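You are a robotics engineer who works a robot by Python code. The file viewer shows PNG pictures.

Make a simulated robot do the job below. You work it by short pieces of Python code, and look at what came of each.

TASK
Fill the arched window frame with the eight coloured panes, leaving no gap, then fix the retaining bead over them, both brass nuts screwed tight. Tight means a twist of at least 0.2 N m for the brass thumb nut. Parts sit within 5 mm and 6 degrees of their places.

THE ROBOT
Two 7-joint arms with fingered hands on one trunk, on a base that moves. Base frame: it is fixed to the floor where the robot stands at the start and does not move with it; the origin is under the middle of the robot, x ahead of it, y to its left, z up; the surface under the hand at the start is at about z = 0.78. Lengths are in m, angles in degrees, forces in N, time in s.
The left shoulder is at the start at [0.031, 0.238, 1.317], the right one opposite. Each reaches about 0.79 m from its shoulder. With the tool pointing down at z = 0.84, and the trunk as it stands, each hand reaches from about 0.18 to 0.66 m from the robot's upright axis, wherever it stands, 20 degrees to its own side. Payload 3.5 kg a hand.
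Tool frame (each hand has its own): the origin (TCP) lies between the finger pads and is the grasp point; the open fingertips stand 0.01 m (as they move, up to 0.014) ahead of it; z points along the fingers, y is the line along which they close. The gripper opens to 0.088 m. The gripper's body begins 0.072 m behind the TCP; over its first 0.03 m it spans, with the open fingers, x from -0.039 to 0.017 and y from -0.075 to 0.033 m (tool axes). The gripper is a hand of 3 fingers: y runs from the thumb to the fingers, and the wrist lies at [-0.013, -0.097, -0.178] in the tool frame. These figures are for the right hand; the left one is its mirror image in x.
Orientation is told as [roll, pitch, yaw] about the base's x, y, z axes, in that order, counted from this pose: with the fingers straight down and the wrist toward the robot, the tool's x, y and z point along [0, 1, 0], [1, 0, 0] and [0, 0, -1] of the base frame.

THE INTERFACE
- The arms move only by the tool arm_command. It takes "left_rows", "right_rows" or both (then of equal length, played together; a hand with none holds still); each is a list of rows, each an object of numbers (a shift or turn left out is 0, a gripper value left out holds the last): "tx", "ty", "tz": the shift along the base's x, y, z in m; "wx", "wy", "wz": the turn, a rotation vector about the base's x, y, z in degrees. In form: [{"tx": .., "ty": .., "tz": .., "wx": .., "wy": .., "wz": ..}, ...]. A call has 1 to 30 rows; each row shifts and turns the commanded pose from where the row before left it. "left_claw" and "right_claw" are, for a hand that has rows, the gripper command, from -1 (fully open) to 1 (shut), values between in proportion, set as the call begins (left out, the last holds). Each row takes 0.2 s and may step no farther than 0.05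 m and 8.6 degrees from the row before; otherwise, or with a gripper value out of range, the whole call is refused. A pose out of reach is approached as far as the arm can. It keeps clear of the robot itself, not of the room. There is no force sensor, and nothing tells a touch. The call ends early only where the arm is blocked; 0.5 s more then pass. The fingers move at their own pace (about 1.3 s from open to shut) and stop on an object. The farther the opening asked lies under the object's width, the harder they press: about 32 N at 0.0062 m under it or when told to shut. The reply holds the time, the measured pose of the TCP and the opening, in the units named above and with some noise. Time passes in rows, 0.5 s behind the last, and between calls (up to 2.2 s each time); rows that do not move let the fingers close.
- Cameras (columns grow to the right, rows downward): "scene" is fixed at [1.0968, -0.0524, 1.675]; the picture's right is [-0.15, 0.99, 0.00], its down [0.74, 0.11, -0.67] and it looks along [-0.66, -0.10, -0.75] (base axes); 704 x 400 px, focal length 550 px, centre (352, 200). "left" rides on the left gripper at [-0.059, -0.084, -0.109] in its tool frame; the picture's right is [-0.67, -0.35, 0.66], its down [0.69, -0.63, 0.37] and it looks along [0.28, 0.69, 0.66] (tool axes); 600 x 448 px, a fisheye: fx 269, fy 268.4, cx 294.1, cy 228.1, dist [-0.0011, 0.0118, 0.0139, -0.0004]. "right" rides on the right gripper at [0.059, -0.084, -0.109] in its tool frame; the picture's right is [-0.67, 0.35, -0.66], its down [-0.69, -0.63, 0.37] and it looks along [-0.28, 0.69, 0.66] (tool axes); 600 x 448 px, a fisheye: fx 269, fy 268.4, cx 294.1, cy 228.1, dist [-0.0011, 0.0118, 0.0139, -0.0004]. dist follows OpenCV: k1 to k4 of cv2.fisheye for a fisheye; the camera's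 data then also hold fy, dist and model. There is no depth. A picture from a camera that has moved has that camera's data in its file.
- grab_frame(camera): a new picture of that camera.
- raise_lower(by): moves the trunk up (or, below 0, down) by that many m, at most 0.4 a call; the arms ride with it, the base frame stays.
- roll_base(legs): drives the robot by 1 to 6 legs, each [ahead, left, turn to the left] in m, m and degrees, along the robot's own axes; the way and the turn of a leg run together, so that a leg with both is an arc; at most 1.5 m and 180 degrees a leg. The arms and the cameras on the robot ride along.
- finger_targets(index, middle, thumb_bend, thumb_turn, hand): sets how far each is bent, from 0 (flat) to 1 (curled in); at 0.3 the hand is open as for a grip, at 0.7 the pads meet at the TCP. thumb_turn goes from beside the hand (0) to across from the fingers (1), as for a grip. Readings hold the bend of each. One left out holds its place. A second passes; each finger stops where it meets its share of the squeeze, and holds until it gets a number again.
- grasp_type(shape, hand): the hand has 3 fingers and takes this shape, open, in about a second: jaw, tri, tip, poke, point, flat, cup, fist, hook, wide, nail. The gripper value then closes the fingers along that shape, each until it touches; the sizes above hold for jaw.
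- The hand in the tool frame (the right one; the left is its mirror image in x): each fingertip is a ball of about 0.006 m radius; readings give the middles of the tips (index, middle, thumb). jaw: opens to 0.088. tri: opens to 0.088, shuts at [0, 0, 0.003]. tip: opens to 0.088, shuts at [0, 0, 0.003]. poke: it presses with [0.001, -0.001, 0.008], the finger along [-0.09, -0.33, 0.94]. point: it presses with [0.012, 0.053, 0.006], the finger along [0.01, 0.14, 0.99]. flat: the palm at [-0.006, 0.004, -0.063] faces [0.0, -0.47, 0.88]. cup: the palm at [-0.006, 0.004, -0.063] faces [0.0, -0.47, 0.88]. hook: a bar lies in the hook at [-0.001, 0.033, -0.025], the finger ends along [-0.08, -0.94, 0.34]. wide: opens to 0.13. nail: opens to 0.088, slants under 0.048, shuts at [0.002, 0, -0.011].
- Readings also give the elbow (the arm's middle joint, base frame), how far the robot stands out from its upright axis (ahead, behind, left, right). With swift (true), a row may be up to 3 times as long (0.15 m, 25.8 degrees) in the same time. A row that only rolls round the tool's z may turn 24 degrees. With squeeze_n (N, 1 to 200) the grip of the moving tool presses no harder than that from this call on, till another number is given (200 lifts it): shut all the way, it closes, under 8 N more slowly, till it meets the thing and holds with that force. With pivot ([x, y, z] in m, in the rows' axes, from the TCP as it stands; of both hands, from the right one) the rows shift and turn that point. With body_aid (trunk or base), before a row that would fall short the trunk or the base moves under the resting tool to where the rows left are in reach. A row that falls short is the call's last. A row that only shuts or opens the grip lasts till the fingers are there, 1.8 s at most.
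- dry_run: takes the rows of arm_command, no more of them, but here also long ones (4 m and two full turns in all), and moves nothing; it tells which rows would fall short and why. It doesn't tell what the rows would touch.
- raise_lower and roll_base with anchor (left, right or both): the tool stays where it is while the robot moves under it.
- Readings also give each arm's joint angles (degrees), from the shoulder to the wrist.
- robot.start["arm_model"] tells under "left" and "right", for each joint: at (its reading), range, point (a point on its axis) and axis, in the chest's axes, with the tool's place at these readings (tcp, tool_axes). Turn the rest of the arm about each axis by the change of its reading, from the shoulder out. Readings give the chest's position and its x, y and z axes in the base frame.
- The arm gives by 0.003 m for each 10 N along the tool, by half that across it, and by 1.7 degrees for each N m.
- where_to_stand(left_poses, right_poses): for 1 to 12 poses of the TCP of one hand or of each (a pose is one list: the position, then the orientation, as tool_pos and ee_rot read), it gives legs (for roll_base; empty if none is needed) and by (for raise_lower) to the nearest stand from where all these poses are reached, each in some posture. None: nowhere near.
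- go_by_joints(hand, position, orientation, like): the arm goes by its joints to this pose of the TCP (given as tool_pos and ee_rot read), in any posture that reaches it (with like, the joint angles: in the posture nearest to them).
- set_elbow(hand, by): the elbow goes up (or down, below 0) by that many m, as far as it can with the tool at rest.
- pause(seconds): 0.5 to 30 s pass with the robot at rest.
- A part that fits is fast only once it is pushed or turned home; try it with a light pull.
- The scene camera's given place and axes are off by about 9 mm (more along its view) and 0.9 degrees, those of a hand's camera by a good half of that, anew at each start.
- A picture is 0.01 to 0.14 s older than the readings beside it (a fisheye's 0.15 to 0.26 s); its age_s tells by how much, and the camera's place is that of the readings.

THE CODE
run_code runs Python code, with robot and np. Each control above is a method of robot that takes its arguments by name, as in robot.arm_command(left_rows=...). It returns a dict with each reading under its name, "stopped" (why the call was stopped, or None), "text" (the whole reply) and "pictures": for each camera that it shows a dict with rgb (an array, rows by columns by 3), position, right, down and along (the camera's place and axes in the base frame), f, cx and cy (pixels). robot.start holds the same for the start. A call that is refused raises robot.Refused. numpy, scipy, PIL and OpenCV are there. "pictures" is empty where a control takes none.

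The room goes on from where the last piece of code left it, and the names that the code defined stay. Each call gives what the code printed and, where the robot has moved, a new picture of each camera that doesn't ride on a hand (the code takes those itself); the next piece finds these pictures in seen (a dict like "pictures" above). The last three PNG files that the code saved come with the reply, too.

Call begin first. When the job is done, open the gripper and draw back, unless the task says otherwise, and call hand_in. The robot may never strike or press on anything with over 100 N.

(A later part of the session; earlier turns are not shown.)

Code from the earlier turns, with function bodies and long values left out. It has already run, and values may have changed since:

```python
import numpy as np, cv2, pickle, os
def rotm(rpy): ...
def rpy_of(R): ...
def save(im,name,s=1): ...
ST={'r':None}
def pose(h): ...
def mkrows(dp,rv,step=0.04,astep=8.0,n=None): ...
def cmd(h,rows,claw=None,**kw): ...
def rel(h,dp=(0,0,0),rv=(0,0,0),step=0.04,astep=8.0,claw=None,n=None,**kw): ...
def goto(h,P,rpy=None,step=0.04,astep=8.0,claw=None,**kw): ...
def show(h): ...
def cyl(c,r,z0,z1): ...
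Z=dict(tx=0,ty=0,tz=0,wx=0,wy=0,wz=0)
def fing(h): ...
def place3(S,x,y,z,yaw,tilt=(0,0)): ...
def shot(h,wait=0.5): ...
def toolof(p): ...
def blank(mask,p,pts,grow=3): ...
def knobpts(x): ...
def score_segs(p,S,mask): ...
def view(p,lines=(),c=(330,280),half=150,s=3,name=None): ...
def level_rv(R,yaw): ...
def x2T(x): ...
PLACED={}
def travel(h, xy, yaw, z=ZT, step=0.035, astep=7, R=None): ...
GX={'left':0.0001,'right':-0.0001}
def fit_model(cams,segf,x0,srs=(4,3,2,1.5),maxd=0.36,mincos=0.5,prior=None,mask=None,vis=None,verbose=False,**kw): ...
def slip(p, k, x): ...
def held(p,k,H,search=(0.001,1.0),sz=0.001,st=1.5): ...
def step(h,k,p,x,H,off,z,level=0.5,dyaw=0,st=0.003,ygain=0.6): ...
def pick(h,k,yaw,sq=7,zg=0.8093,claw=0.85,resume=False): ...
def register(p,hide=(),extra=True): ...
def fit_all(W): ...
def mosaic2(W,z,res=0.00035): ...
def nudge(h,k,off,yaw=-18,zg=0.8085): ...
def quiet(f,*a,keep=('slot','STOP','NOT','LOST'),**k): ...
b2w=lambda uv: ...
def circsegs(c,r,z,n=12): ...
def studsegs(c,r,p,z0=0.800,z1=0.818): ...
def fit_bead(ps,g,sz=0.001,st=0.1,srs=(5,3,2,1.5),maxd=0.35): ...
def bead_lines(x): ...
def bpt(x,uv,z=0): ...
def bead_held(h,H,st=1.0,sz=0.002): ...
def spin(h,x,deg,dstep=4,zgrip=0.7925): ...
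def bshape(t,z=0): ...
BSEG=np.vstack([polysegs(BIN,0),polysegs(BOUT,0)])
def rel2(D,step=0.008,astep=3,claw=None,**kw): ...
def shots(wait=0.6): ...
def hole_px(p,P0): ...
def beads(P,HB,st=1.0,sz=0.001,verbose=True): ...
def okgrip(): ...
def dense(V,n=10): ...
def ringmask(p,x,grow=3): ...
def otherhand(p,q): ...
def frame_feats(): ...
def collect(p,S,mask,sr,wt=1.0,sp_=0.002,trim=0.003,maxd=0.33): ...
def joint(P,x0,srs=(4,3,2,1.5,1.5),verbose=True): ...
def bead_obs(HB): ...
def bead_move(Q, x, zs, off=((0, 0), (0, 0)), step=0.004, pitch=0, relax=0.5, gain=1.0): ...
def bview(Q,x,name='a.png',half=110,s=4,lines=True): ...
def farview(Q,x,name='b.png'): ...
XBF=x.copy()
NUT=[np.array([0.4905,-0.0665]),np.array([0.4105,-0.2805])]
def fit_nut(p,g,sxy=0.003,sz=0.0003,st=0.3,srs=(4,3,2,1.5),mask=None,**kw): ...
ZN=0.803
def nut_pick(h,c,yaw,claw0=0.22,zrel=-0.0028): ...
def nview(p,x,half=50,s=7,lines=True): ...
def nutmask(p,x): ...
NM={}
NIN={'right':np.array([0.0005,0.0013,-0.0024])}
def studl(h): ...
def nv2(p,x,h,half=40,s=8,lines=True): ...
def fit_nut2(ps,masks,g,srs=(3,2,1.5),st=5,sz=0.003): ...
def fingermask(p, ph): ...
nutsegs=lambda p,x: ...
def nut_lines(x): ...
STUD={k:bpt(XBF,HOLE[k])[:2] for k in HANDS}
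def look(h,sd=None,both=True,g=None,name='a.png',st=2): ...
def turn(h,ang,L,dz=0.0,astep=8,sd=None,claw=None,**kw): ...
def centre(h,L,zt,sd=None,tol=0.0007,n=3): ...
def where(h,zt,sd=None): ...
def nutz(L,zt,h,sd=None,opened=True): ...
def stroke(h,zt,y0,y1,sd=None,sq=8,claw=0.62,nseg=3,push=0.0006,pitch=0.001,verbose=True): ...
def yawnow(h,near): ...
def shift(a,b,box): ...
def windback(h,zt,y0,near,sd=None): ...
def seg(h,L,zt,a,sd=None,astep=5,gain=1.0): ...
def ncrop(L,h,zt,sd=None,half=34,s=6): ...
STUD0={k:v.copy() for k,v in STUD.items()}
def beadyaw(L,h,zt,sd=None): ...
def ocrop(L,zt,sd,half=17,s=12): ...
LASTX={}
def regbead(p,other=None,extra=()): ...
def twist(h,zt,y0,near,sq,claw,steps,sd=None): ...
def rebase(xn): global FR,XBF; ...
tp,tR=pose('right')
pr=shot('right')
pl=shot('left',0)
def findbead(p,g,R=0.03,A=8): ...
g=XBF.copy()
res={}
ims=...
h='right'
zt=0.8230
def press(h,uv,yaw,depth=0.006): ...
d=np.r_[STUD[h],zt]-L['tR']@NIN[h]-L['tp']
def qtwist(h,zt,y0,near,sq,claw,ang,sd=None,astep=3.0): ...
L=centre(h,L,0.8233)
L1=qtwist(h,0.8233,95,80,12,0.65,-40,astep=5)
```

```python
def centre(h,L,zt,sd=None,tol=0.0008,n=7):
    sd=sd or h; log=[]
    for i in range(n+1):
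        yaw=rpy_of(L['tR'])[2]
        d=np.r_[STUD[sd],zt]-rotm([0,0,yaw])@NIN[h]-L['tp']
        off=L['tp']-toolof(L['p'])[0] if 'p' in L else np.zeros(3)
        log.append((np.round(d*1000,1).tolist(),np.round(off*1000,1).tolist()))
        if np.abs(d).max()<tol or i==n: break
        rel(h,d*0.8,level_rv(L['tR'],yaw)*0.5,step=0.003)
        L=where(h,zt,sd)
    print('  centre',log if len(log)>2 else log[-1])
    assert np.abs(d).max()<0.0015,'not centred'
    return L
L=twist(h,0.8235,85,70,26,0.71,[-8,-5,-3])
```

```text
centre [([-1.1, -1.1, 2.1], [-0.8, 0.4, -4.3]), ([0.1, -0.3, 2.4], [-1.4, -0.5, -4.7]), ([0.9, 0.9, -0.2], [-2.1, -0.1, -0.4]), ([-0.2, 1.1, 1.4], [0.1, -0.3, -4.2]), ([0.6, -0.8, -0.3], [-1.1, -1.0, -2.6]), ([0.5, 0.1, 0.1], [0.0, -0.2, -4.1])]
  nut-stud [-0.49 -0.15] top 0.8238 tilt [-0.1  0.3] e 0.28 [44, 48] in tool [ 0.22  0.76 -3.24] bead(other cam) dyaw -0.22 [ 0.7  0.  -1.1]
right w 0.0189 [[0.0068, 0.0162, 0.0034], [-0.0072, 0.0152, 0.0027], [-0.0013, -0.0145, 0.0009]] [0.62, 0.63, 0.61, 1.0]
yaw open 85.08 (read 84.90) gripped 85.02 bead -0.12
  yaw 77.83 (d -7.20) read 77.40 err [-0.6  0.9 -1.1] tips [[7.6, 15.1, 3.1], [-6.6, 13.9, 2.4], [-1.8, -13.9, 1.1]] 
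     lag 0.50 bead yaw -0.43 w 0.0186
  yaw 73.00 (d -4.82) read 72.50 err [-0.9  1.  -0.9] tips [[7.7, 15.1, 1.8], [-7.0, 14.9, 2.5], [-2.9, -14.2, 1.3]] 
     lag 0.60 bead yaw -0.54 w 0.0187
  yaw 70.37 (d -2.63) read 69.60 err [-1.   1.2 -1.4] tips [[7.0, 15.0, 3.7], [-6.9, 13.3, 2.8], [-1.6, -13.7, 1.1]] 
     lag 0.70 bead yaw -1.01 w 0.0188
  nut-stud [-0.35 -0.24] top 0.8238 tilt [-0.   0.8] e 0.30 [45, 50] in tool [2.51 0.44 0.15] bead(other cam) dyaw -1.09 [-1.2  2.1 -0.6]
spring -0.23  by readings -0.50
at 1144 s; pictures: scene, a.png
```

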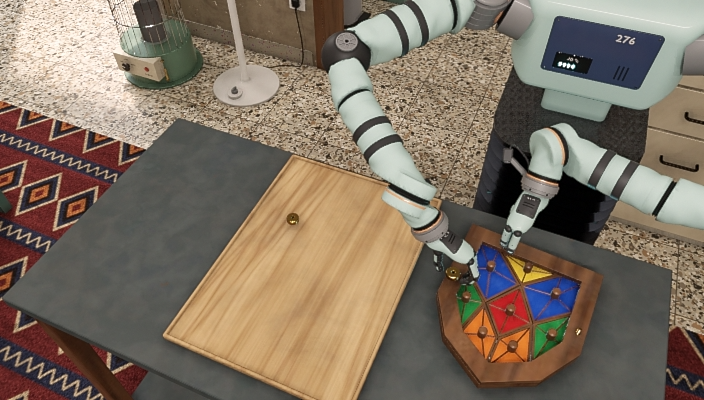

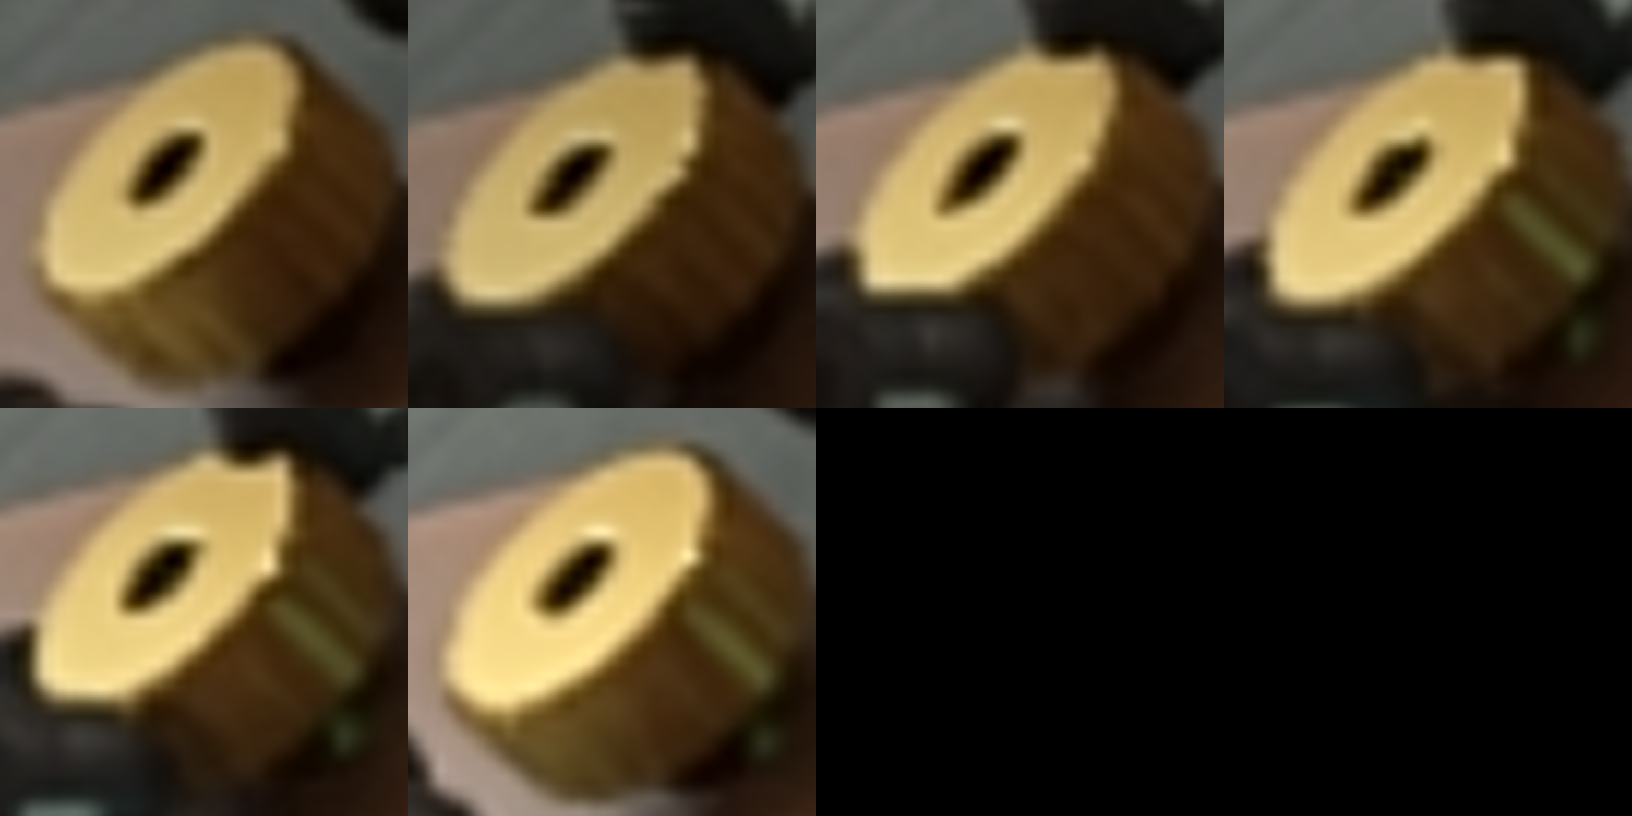

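```python
ZOFF={'right':0.001,'left':0.0}
def regbead(p,other=None,extra=()):
    m=p['mask'].copy()
    if other is not None: m=blank(m,p,otherhand(p,other),2)
    for pts in extra: m=blank(m,p,pts,2)
    for kk,xx in PLACED.items(): m=blank(m,p,knobpts(xx),1)
    q=dict(p); q['mask']=m; best=None
    for g,srs in ((XBF,(9,6,4,2,1.5)),(LASTX.get(p['hand'],XBF),(5,3,2,1.5))):
        g=np.array(g,float); g[4:]=XBF[4:]; g[2]=XBF[2]+ZOFF[p['hand']]
        x,e,n=fit_bead([q],g,sz=0.0003,st=0.1,srs=srs)
        s=score_segs(q,np.concatenate([np.stack([A+(B-A)*t,A+(B-A)*(t+0.25)]) [None] for A,B in place3(BSEG,*x[:4],x[4:]) for t in (0,0.25,0.5,0.75)]),m)
        s-=0.3*abs(x[2]-g[2])*1000
        if best is None or s>best[0]: best=(s,x,e,n)
    s,x,e,n=best; LASTX[p['hand']]=x.copy()
    t1,R1=x2T(x); t0,R0=x2T(XBF); Rr=R0@R1.T
    o=dict(p); o['position']=t0+Rr@(p['position']-t1)
    for k in ('right','down','along'): o[k]=Rr@np.asarray(p[k])
    return o,x,e,n
z0=pose('left')[0][2]
for i in range(4):
    rel('left',[0,0,0.002]); print('left up',2*(i+1),'z %.4f'%pose('left')[0][2])
L=where(h,zt); nutz(L,zt,h); print(L['xb']-XBF,L['e'],L['n'],LASTX); show(h)
BL=[np.linspace(A,B,20) for A,B in place3(BSEG,*XBF[:4],XBF[4:])]
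save(np.hstack([view(L['ps'][0],BL,c=(270,224),half=224,s=2),view(L['qo'],BL,c=(330,224),half=224,s=2)]),'a.png')
```

```text
left up 2 z 0.8176
left up 4 z 0.8186
left up 6 z 0.8191
left up 8 z 0.8191
  nut-stud [-0.62 -0.22] top 0.8238 tilt [0.3 0.8] e 0.32 [45, 50] in tool [ 3.19  0.36 -3.35] bead(other cam) dyaw -0.98 [-0.9  1.9  0. ]
[-0.0005  0.0025  0.0006 -0.9888  0.0093  0.0866] 0.09859968826193752 288 {'right': array([  0.4447,   0.1978,   0.8072, -19.8488,   0.0847,   0.203 ]), 'left': array([  0.4443,   0.1972,   0.8066, -19.843 ,   0.2342,  -0.0416])}
right [0.5129, 0.0465, 0.8209] [-0.2, -0.1, 69.1] w 0.0327 q [75.6, 59.1, -80.2, 93.3, 123.6, -48.7, -35.1] elb [0.2577, -0.1867, 1.0936] t 1147.1
at 1147 s; pictures: scene, a.png
```

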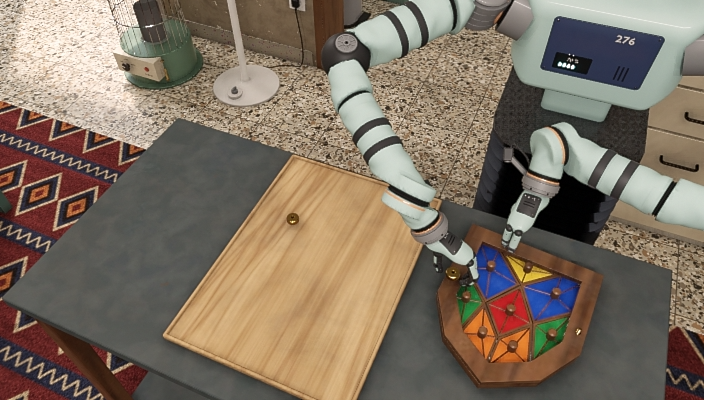

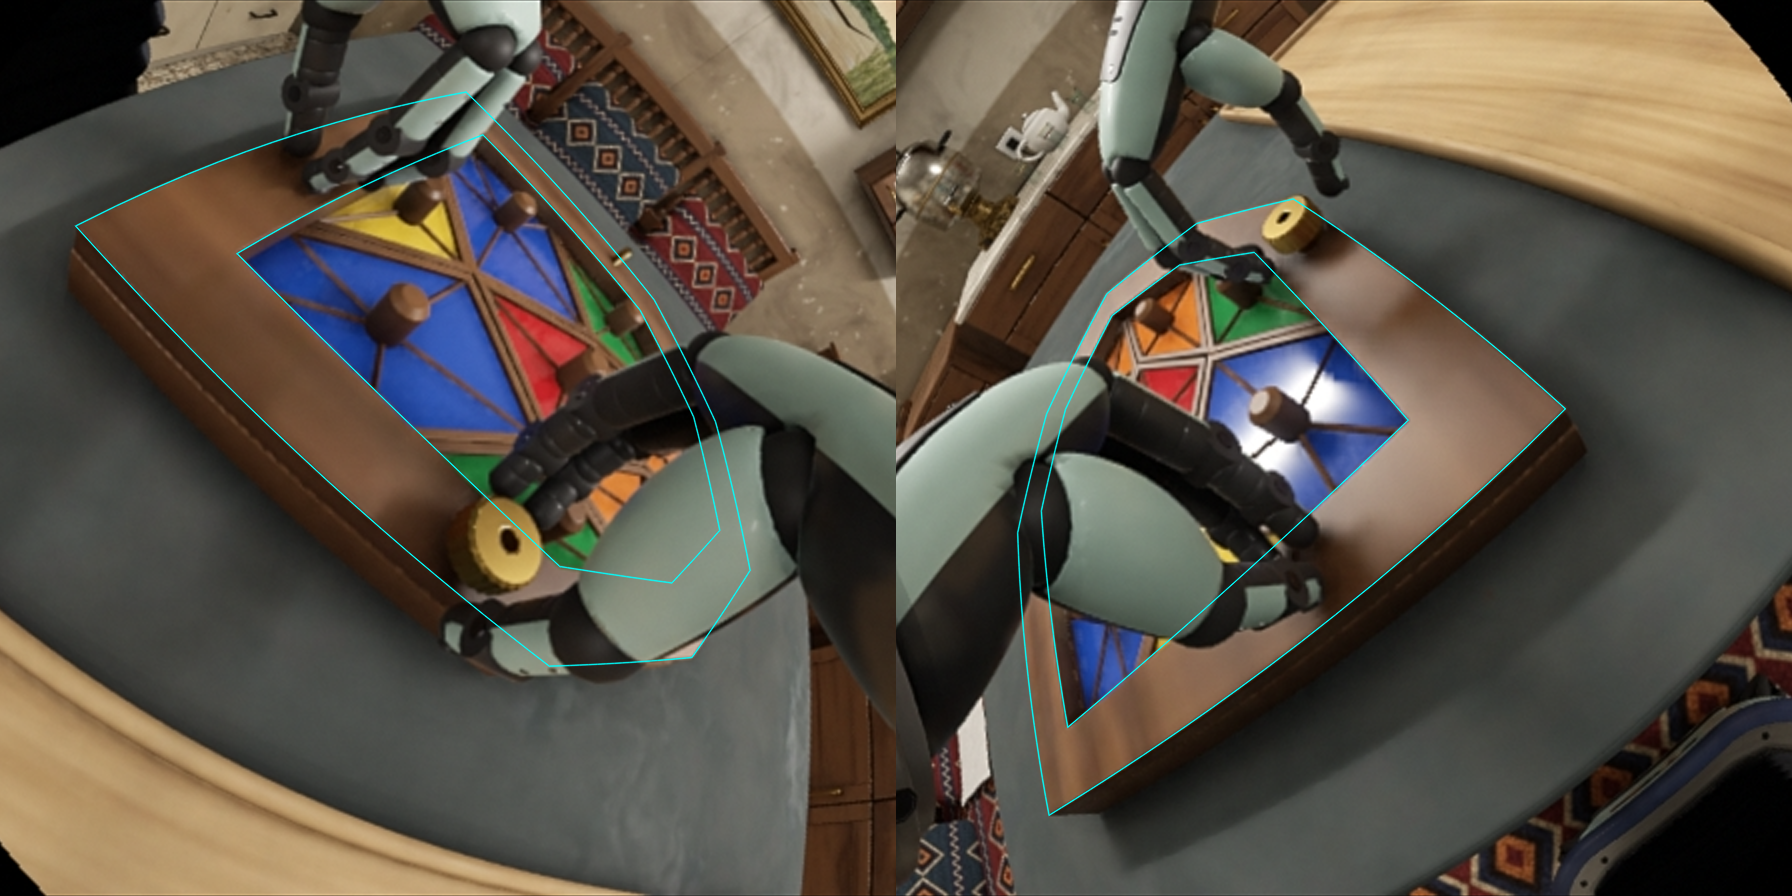

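```python
rebase(np.array([0.4444,0.1973,0.8065,-19.84])); LASTX.clear()
rel('right',[0,0,0.05],step=0.008); rel('left',[0,0,0.01],step=0.004); rel('left',[0,0,0.07],step=0.02)
print(STUD,STUD0)
P0,R0_=pose('right'); y0=rpy_of(R0_)[2]
for yaw in (-20,0,20,40):
    rows=mkrows(np.r_[NUT[1],0.87]-P0,[0,0,yaw-y0],n=10)+mkrows([0,0,-0.07],[0,0,0],n=2)
    print('nut',yaw,robot.dry_run(right_rows=rows)['text'][:160].replace('\n',' '))
for yaw in (0,30,60,90,120,150):
    rows=mkrows(np.r_[STUD['left'],0.87]-P0,[0,0,yaw-y0],n=10)+mkrows([0,0,-0.05],[0,0,0],n=2)
    print('stud',yaw,robot.dry_run(right_rows=rows)['text'][:160].replace('\n',' '))
```

```text
{'left': array([0.5917, 0.2683]), 'right': array([0.5107, 0.0479])} {'left': array([0.5917, 0.2683]), 'right': array([0.5125, 0.0486])}
nut -20 every row is in reach right fingertips at the last pose, as now bent (base frame): [[0.433, -0.283, 0.795], [0.428, -0.296, 0.796], [0.386, -0.274, 0.796]]
nut 0 every row is in reach right fingertips at the last pose, as now bent (base frame): [[0.432, -0.274, 0.795], [0.432, -0.288, 0.796], [0.385, -0.282, 0.796]]
nut 20 every row is in reach right fingertips at the last pose, as now bent (base frame): [[0.428, -0.267, 0.795], [0.433, -0.28, 0.796], [0.387, -0.29, 0.796]]
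nut 40 every row is in reach right fingertips at the last pose, as now bent (base frame): [[0.422, -0.261, 0.795], [0.431, -0.272, 0.796], [0.391, -0.297, 0.796]]
stud 0 every row is in reach right fingertips at the last pose, as now bent (base frame): [[0.614, 0.274, 0.815], [0.614, 0.26, 0.816], [0.567, 0.266, 0.816]]
stud 30 every row is in reach right fingertips at the last pose, as now bent (base frame): [[0.608, 0.284, 0.815], [0.615, 0.272, 0.816], [0.571, 0.254, 0.816]]
stud 60 every row is in reach right fingertips at the last pose, as now bent (base frame): [[0.597, 0.29, 0.815], [0.609, 0.283, 0.816], [0.58, 0.245, 0.816]]
stud 90 every row is in reach right fingertips at the last pose, as now bent (base frame): [[0.584, 0.29, 0.815], [0.598, 0.29, 0.816], [0.592, 0.243, 0.816]]
stud 120 right hand would fall short: row 10, 11, 12 (row 10: the arm is stretched; short by 0.008 m and 2.0 degrees; the last pose is in reach with the trunk moved by -
stud 150 right hand would fall short: row 9, 10, 11, 12 (row 9: the arm is stretched; short by 0.024 m and 8.0 degrees; the last pose is in reach with the trunk moved by
at 1152 s; pictures: scene
```

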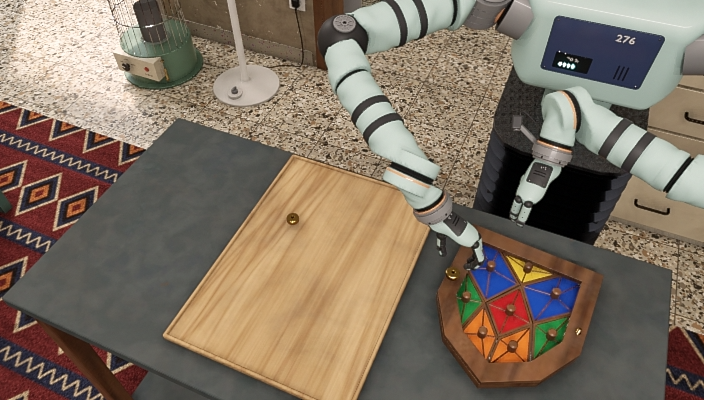

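```python
print(travel('left',[0.635,0.415],-45,z=0.89)); cmd('left',[Z],0.22); show('left')
h='right'
print(travel(h,NUT[1],10,z=0.87)); show(h)
p=shot(h); 
def findnut(p,c,R=0.012):
    best=[]
    for dx in np.arange(-R,R+1e-6,0.001):
        for dy in np.arange(-R,R+1e-6,0.001):
            x=np.array([c[0]+dx,c[1]+dy,ZN,0,0]); best.append((score_segs(p,nutsegs(p,x),p['mask']),dx,dy))
    s,dx,dy=max(best); return fit_nut(p,[c[0]+dx,c[1]+dy,ZN,0,0])
x,e,n=findnut(p,NUT[1]); print(x,e,n); save(nview(p,x),'a.png')
```

```text
True
left [0.6361, 0.4156, 0.8896] [-0.4, -0.2, -45.1] w 0.0315 q [55.9, 73.8, -49.9, 106.8, 87.4, -58.5, 32.1] elb [0.3985, 0.7215, 1.0861] t 1155.5
True
right [0.4119, -0.2803, 0.8674] [0.3, -0.1, 10.1] w 0.0327 q [60.9, 99.9, -78.5, 93.9, 134.0, -31.2, -27.8] elb [0.0699, -0.2494, 1.1729] t 1158.7
[ 0.4094 -0.2801  0.8031 -0.0656 -0.0097] 0.17498597216567102 99
at 1159 s; pictures: scene, a.png
```

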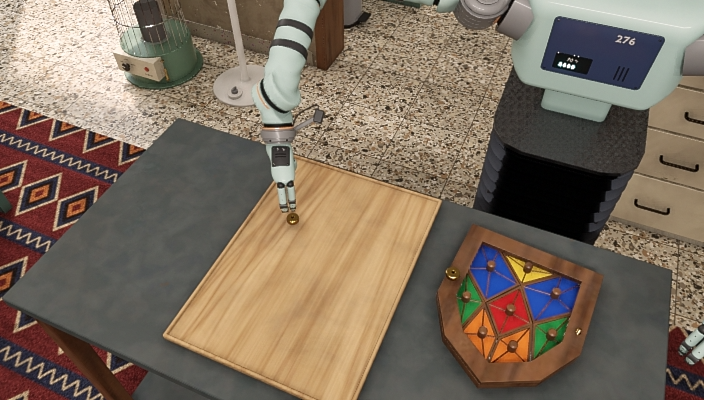

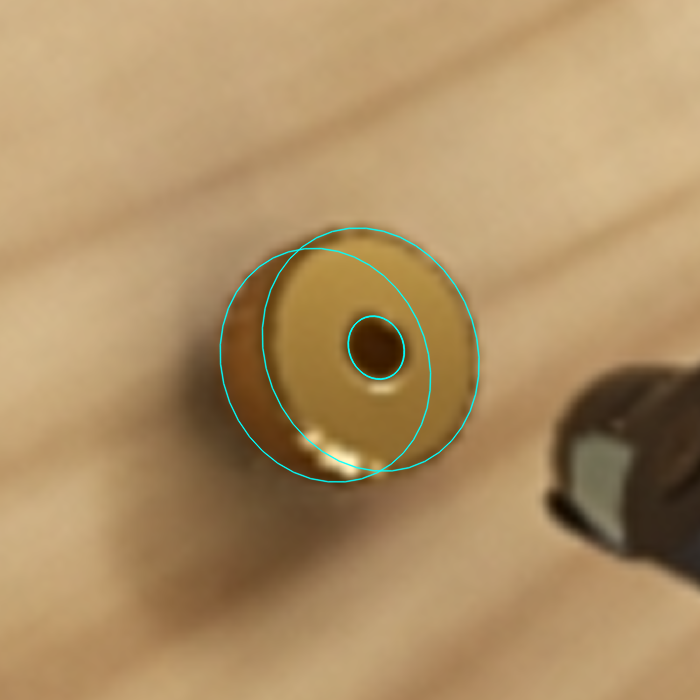

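```python
GX['right']=0.0002
p,x=nut_pick(h,x[:2],10); show(h); fing(h)
save(nview(p,x),'a.png')
```

```text
nut [ 0.4099 -0.2796  0.8031 -0.0415  0.0153] 0.23 88 in tool [-0.   2.8 28.5]
nut [ 0.41   -0.2793  0.8029  0.0108  0.1465] 0.26 75 in tool [ 0.4 -1.1 14. ]
nut [ 0.4098 -0.2805  0.8029 -0.0162  0.1901] 0.26 75 in tool [-0.6 -0.6  6.4]
nut [ 0.4097 -0.2806  0.803   0.0757  0.0689] 0.21 60 in tool [ 0.1  0.2 -2.8]
nut in tool [ 0.2  0.2 -2.7]
right [0.4097, -0.2812, 0.7996] [-0.2, 0.3, 10.1] w 0.0327 q [55.7, 93.6, -80.4, 89.9, 134.4, -23.4, -35.6] elb [0.089, -0.2563, 1.1435] t 1166.7
right w 0.0327 [[0.0068, 0.0235, 0.0046], [-0.0073, 0.0224, 0.0029], [-0.001, -0.0234, 0.003]] [0.54, 0.55, 0.55, 1.0]
at 1167 s; pictures: scene, a.png
```

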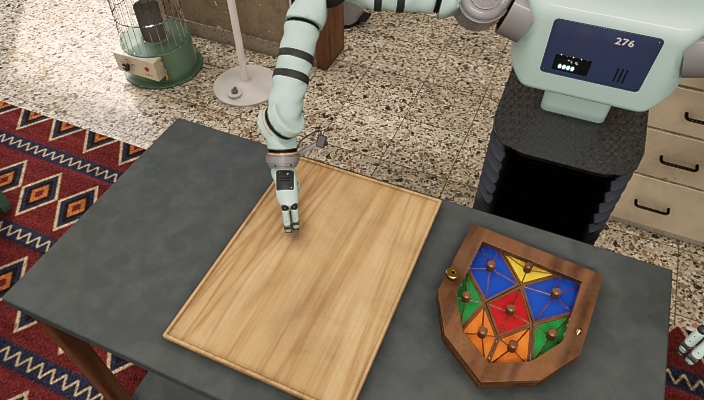

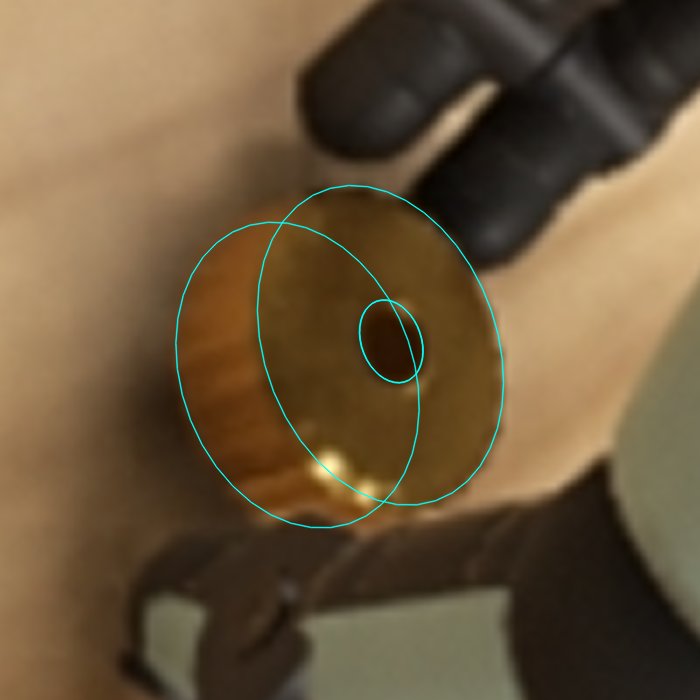

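```python
r=cmd(h,[Z,Z,Z],0.6,squeeze_n=8); fing(h)
p=shot(h); x0,e,n=fit_nut(p,x,mask=NM[h]); tp,tR=toolof(p); print(x0,e,n,'in tool',np.round(tR.T@(x0[:3]-tp)*1000,1)); p_grip=p; loc0=tR.T@(x0[:3]-tp)
rel(h,[0,0,0.012],step=0.003)
p=shot(h); tp,tR=toolof(p); fing(h)
x,e,n=fit_nut(p,np.r_[tp+tR@loc0,0,0],mask=NM[h],sz=0.0006,st=2); print(x,e,n,'in tool',np.round(tR.T@(x[:3]-tp)*1000,1))
save(np.hstack([nview(p_grip,x0),nview(p,x)]),'a.png')
```

```text
right w 0.0188 [[0.0079, 0.0137, 0.0039], [-0.0069, 0.0157, 0.0024], [0.0, -0.0158, 0.0019]] [0.62, 0.61, 0.6, 1.0]
[ 0.4106 -0.281   0.8029 -0.0157  0.2529] 0.2600191079731607 74 in tool [-0.5  0.9 -2.8]
right w 0.0174 [[0.0075, 0.0134, 0.0042], [-0.0076, 0.0164, 0.0022], [-0.0003, -0.0168, 0.0025]] [0.62, 0.61, 0.61, 1.0]
[ 0.4104 -0.2816  0.814  -0.4114  0.4775] 0.18724135736239964 74 in tool [-0.6  0.3 -2.8]
at 1170 s; pictures: scene, a.png
```

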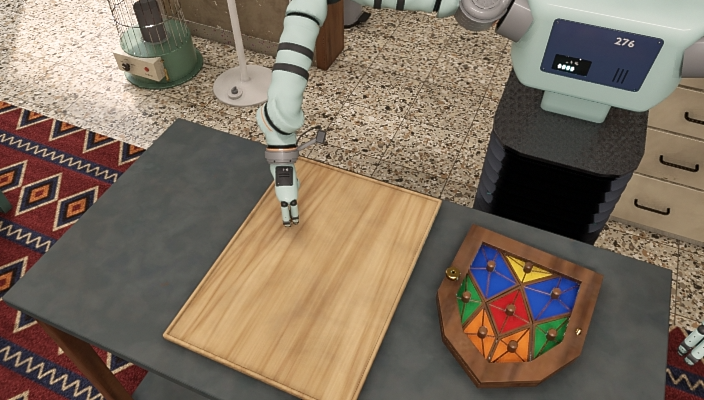

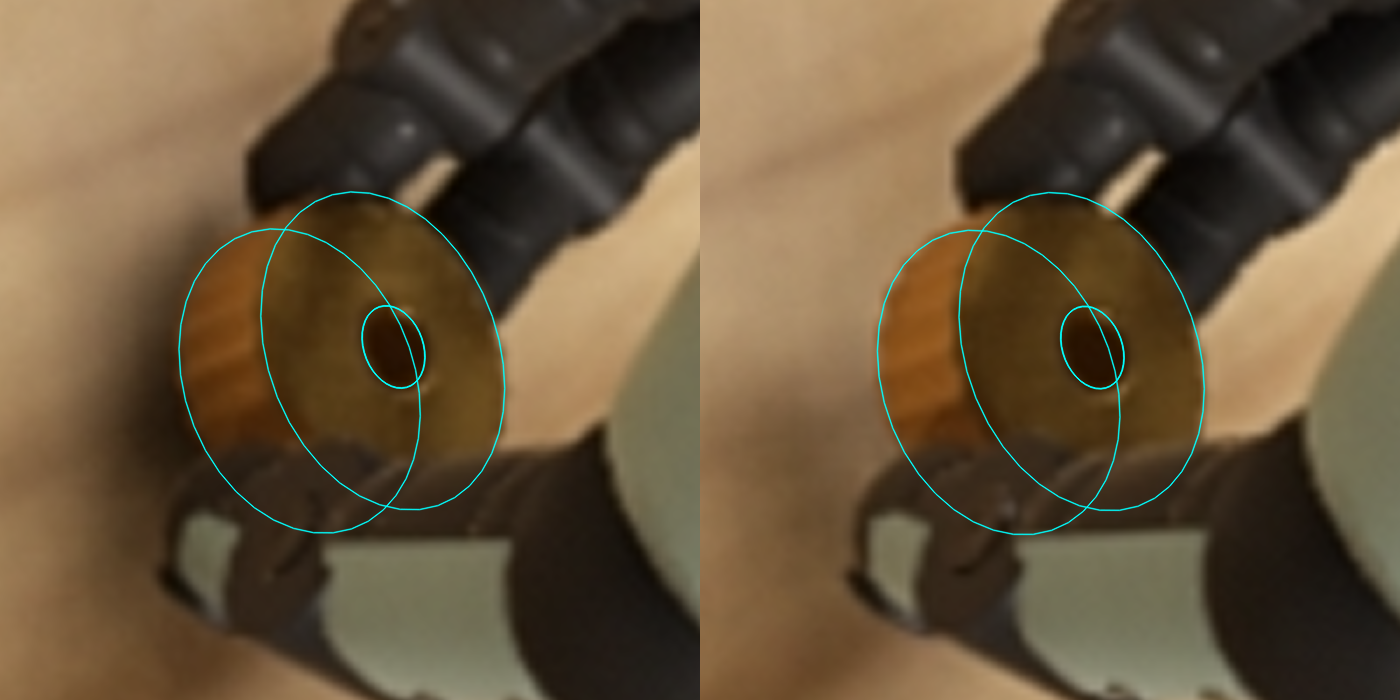

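```python
NIN[h]=tR.T@(x[:3]-tp)
def inhand(h):
    p=shot(h); tp,tR=toolof(p); x,e,n=fit_nut(p,np.r_[tp+tR@NIN[h],0,0],mask=NM[h],sz=0.0006,st=2); loc=tR.T@(x[:3]-tp)
    print('in tool',np.round(loc*1000,1),'tilt',np.round(x[3:],1),round(e,2),n,'w',ST['r'][h+'_gripper_width']); return p,x,loc
rel(h,[0,0,0.012],step=0.006)
travel(h,[0.45,-0.10],25,z=0.83,step=0.018,astep=3); p,x,loc=inhand(h)
if np.abs(loc-NIN[h]).max()<0.0015:
    rel(h,[0,0,0.035],step=0.012)
    print(travel(h,STUD['left'],55,z=0.862,step=0.018,astep=3)); p,x,loc=inhand(h); show(h)
    goto(h,[*STUD['left'],0.846],[0,0,55],step=0.006)
    L=look(h,'left'); save(L['ps'][1]['rgb'],'b.png',2)
```

```text
in tool [-1.2  0.5 -2.4] tilt [-1.4  1. ] 0.19 73 w 0.0201
True
in tool [-1.9 -0.3 -2.9] tilt [-0.7  0.2] 0.16 64 w 0.0175
right [0.5907, 0.2704, 0.8609] [0.1, -0.4, 55.0] w 0.0175 q [90.3, 25.9, -81.2, 77.7, 96.5, -48.6, 15.0] elb [0.366, -0.0344, 1.0891] t 1181.1
reg [1.1 0.4 0.5] e0.11 n287 | [-0.9  0.2  0. ] e0.09 n148
 nut-stud [ 3.48 -3.1 ] top 0.8469 tilt [-1.   2.3] e 0.35 [33, 39] in tool [-2.15  0.35 -1.96] tcp z 0.8449 rpy [-0.3  0.  55.1] w 0.0167
at 1183 s; pictures: scene, a.png, b.png
```

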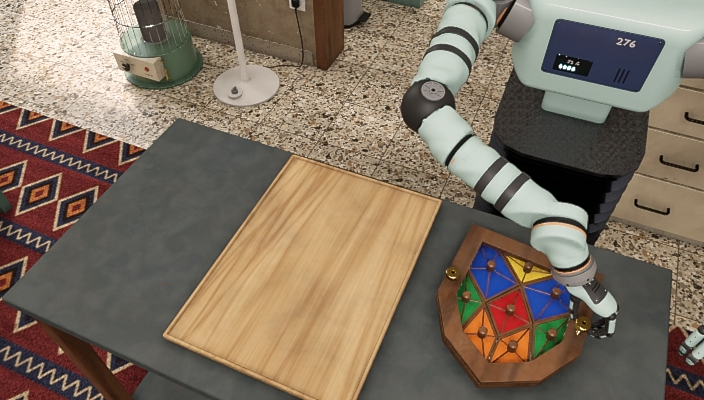

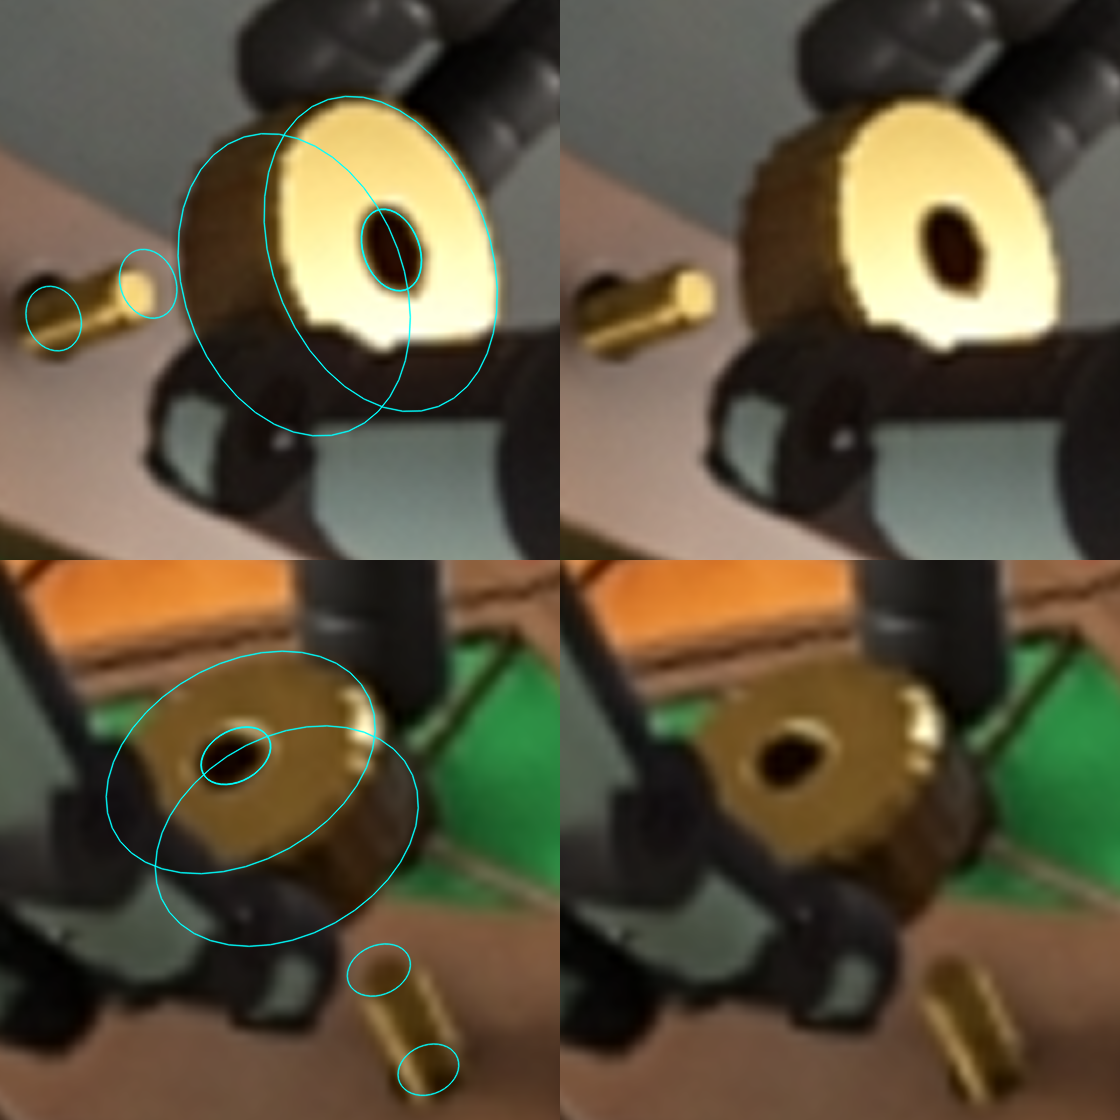

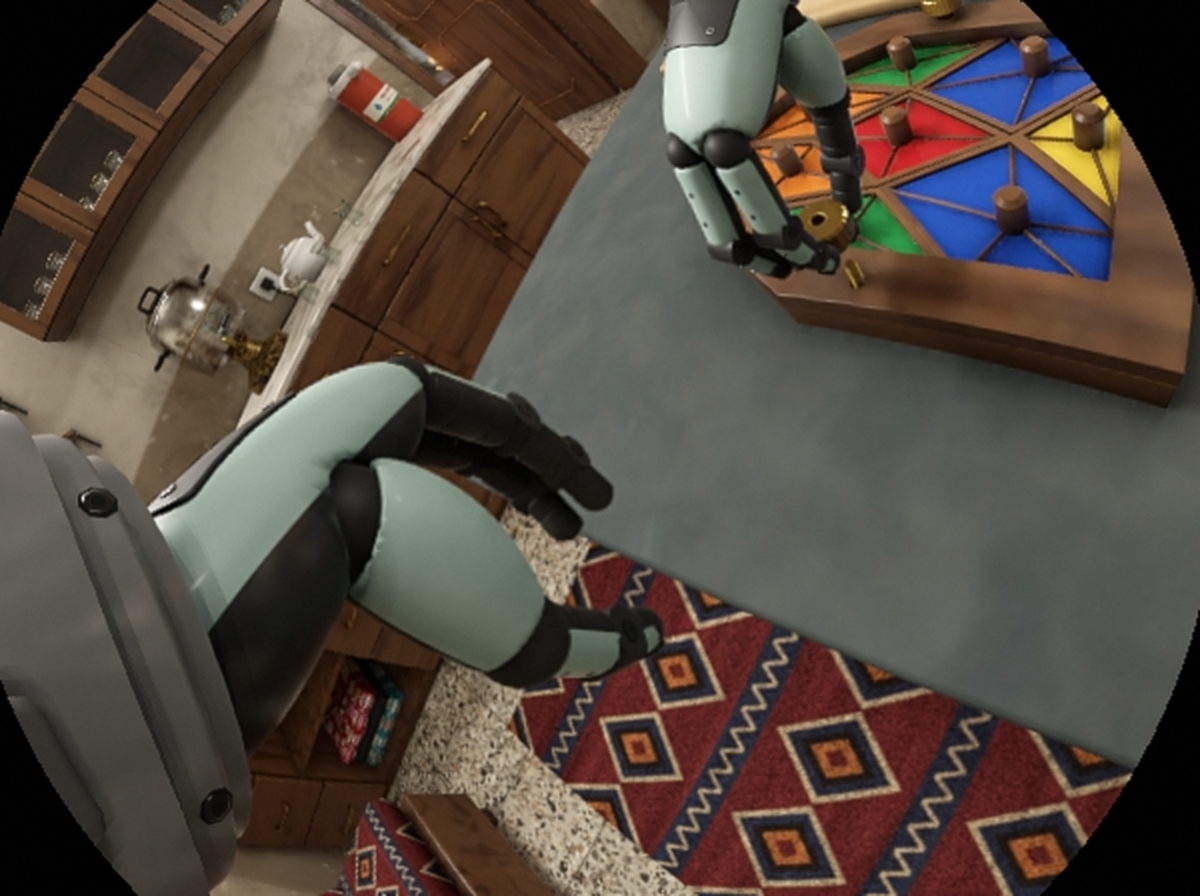

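```python
STUD['left']=STUD0['left']+[-0.0008,-0.0001]
NIN[h]=L['tR'].T@(L['x'][:3]-L['tp'])
rel(h,np.r_[STUD['left']-L['x'][:2],-0.007],step=0.004)
L=look(h,'left'); NIN[h]=L['tR'].T@(L['x'][:3]-L['tp'])
d=STUD['left']-L['x'][:2]
if np.abs(d).max()>0.0006:
    rel(h,np.r_[d,0]); L=look(h,'left'); NIN[h]=L['tR'].T@(L['x'][:3]-L['tp'])
fing(h)
```

```text
reg [0.8 0.9 1.4] e0.12 n287 | [-1.   0.2 -0. ] e0.10 n136
 nut-stud [-0.78  0.85] top 0.8407 tilt [0.9 0.9] e 0.25 [31, 39] in tool [-2.53  0.43 -1.26] tcp z 0.8394 rpy [-0.2  0.1 55.1] w 0.017
reg [0.1 0.9 1. ] e0.14 n288 | [-0.9  0.2 -0. ] e0.10 n136
 nut-stud [-0.53 -1.  ] top 0.8403 tilt [1.5 0.6] e 0.32 [31, 38] in tool [-2.16 -0.03 -1.31] tcp z 0.8390 rpy [-0.2  0.  55.1] w 0.0166
right w 0.0166 [[0.0079, 0.0128, 0.0036], [-0.007, 0.0161, 0.0031], [0.001, -0.0174, 0.0034]] [0.63, 0.61, 0.62, 1.0]
at 1186 s; pictures: scene, a.png
```

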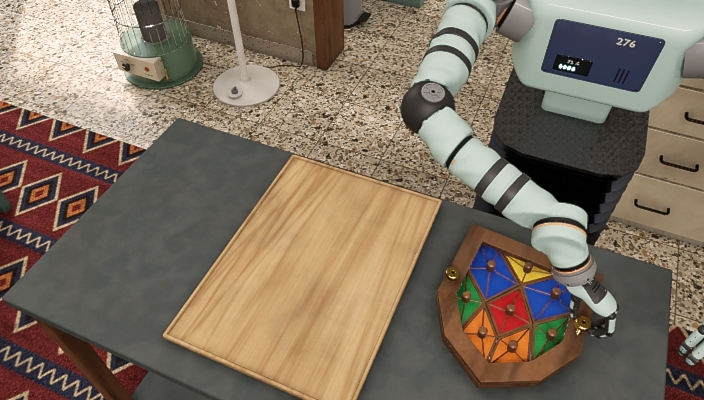

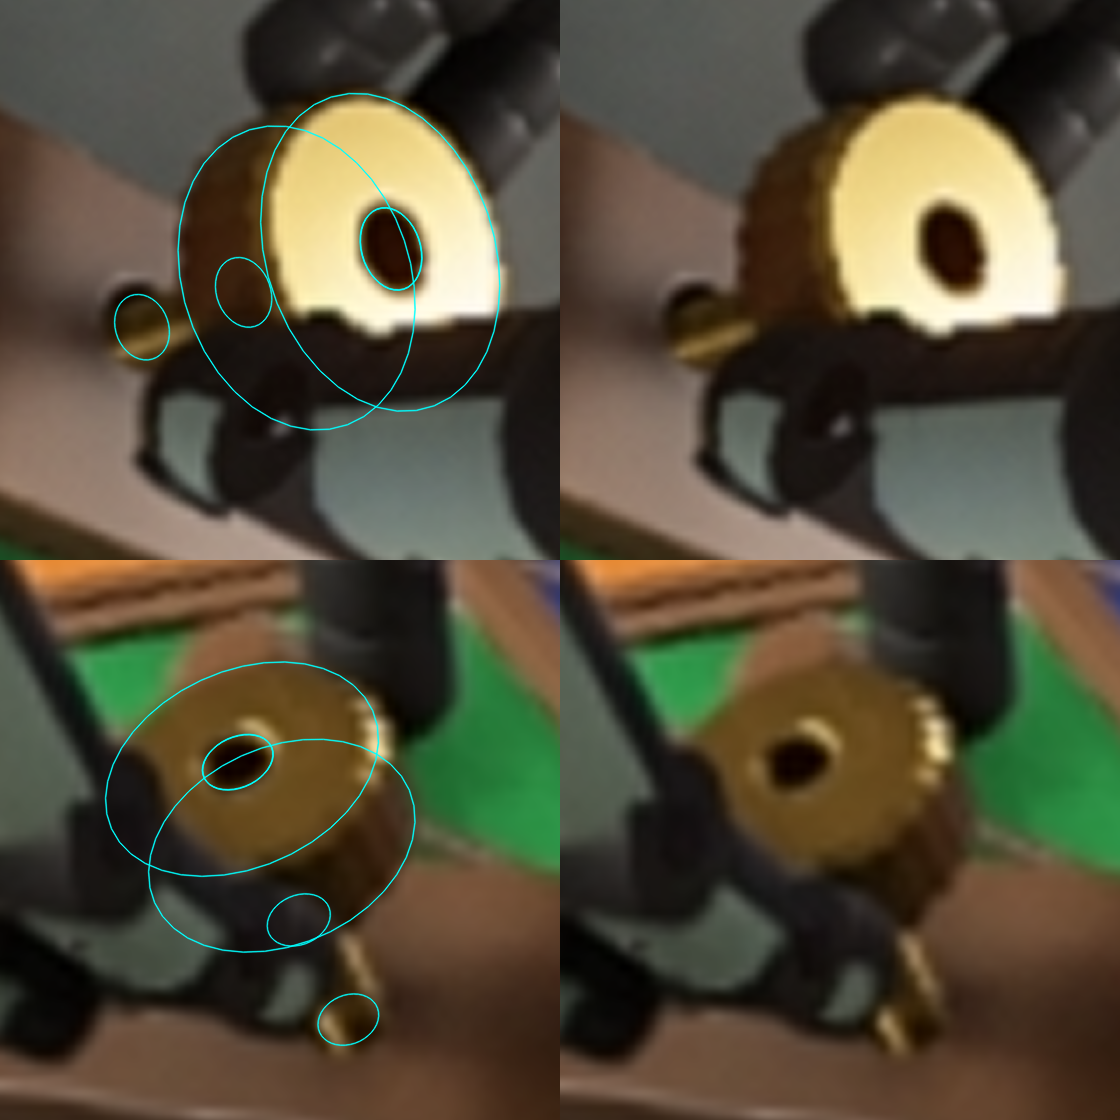

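```python
for i in range(8):
    z0=L['x'][2]; dz=-0.002 if z0>0.8305 else -0.0012
    rel(h,np.r_[(STUD['left']-L['x'][:2])*(0.6 if z0>0.836 else 0.3),dz],step=0.002)
    L=look(h,'left')
    loc=L['tR'].T@(L['x'][:3]-L['tp'])
    if loc[2]<-0.0028 or z0-L['x'][2]<0.0002 or L['x'][2]<0.8278: print('stopped'); break
    NIN[h][:2]=loc[:2]
fing(h)
```

```text
reg [1.3 0.3 0.9] e0.13 n287 | [-0.9  0.2  0. ] e0.10 n137
 nut-stud [ 0.05 -1.47] top 0.8382 tilt [1.5 0.1] e 0.29 [31, 39] in tool [-2.35  0.18 -0.98] tcp z 0.8373 rpy [-0.2  0.  55.1] w 0.0166
reg [0.4 0.6 0.5] e0.13 n284 | [-0.9  0.1 -0. ] e0.08 n132
 nut-stud [-0.51  0.32] top 0.8371 tilt [1.7 0.1] e 0.25 [31, 39] in tool [-2.14 -0.11 -1.29] tcp z 0.8358 rpy [-0.2 -0.1 55.1] w 0.0166
reg [0.3 0.7 0.7] e0.15 n282 | [-0.9  0.2 -0.1] e0.10 n132
 nut-stud [0.11 0.14] top 0.8349 tilt [ 0.3 -0.4] e 0.32 [31, 40] in tool [-2.07 -0.03 -1.37] tcp z 0.8335 rpy [-0.2 -0.  55.1] w 0.0166
reg [1.1 1.2 1. ] e0.14 n276 | [-1.   0.1 -0. ] e0.08 n130
 nut-stud [0.37 0.36] top 0.8315 tilt [-0.6 -1.4] e 0.29 [31, 38] in tool [-2.35  0.16 -1.05] tcp z 0.8304 rpy [-0.2  0.  55. ] w 0.0166
reg [0.6 0.8 1.2] e0.13 n263 | [-1.1  0.2 -0. ] e0.09 n126
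 nut-stud [-1.18  0.03] top 0.8301 tilt [-1.  -3.1] e 0.29 [31, 39] in tool [-1.9  -0.18 -1.66] tcp z 0.8284 rpy [-0.2  0.1 55.1] w 0.0166
reg [0.7 1.6 0.5] e0.13 n261 | [-1.1  0.  -0. ] e0.09 n126
 nut-stud [ 0.11 -0.82] top 0.8288 tilt [ 1.3 -1.4] e 0.29 [28, 39] in tool [-2.39 -0.55 -1.37] tcp z 0.8274 rpy [-0.2 -0.  55.1] w 0.0166
reg [0.5 0.9 0.4] e0.14 n261 | [-1.2  0.1  0. ] e0.10 n126
 nut-stud [ 0.57 -1.03] top 0.8273 tilt [ 0.9 -0.2] e 0.27 [29, 40] in tool [-3.1  -0.25 -1.45] tcp z 0.8258 rpy [-0.2  0.  55.1] w 0.0165
stopped
right w 0.0165 [[0.0079, 0.0128, 0.0036], [-0.007, 0.0161, 0.0031], [0.0014, -0.0172, 0.0028]] [0.63, 0.61, 0.62, 1.0]
at 1195 s; pictures: scene, a.png
```

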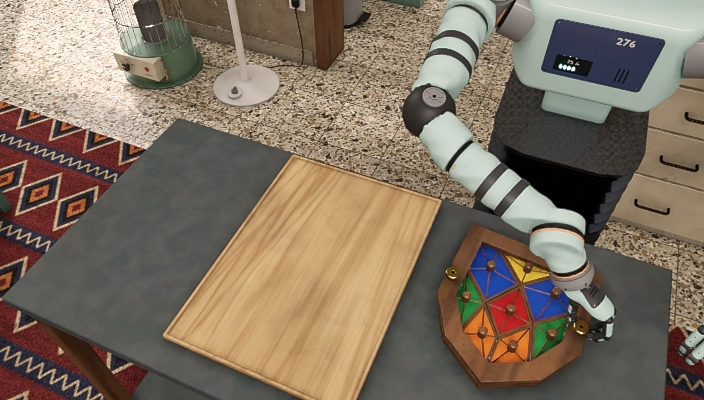

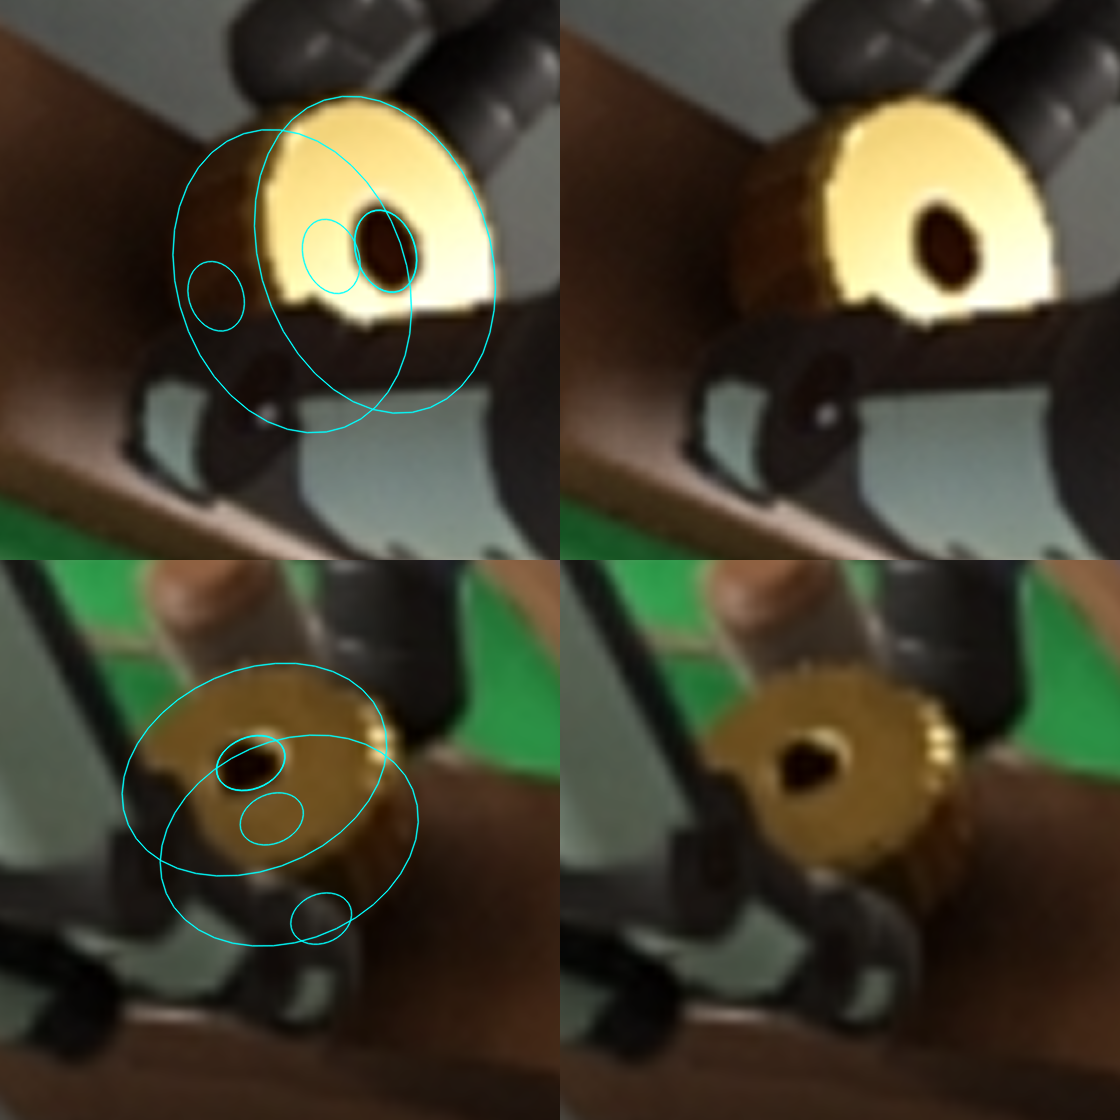

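```python
cmd(h,[Z],0.22); gN=np.r_[STUD['left'],0.8272,0,0]; L=look(h,'left',g=gN,st=1)
d=np.r_[STUD['left']-L['tp'][:2],0.003]; rel(h,d,step=0.003); rel(h,[0,0,0.05],step=0.01)
print(travel(h,[0.435,0.172],-10,z=0.885)); show(h)
h='left'
print(travel(h,STUD['left'],-50,z=0.86)); show(h)
print(robot.dry_run(left_rows=mkrows([0,0,-0.035],[0,0,0],n=1)+mkrows([0,0,0],[0,0,-170],n=20))['text'][:300])
NIN['left']=np.array([-0.0003,0.0010,-0.0027]); m=np.zeros_like(p['mask']); m[:283]=255; NM['left']=m
zt=0.8272; goto(h,[*STUD['left'],0.84],[0,0,-50],step=0.008)
L=where(h,zt); nutz(L,zt,h); print(L['xb']-XBF)
save(L['p']['rgb'],'b.png',2); save(L['po']['rgb'],'c.png',2)
```

```text
reg [0.5 1.1 0.4] e0.12 n259 | [-1.1  0.3  0.1] e0.07 n128
 nut-stud [ 0.74 -0.88] top 0.8272 tilt [0.7 0.1] e 0.24 [30, 45] in tool [-3.39  0.14 -1.38] tcp z 0.8258 rpy [-0.2  0.  55. ] w 0.0314
True
right [0.4343, 0.1744, 0.8833] [0.3, 0.0, -9.7] w 0.0316 q [99.7, 40.9, -94.3, 131.2, 77.4, -102.0, 147.1] elb [0.3437, -0.0966, 1.1554] t 1201.3
True
left [0.5896, 0.2664, 0.8595] [0.4, 0.0, -50.1] w 0.0316 q [64.4, 52.0, -57.6, 108.0, 72.1, -71.2, 53.7] elb [0.4542, 0.6212, 1.0344] t 1202.9
every row is in reach
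left fingertips at the last pose, as now bent (base frame): [[0.578, 0.287, 0.82], [0.568, 0.275, 0.82], [0.609, 0.251, 0.821]]
  nut-stud [ 0.94 -0.67] top 0.8271 tilt [0.9 0.9] e 0.28 [42, 50] in tool [-1.35  0.36 11.59] bead(other cam) dyaw -0.17 [0.9 0.6 0.4]
[-0.0011  0.0003  0.0002  0.0068 -0.1256 -0.1401]
at 1204 s; pictures: scene, a.png, b.png, c.png
```

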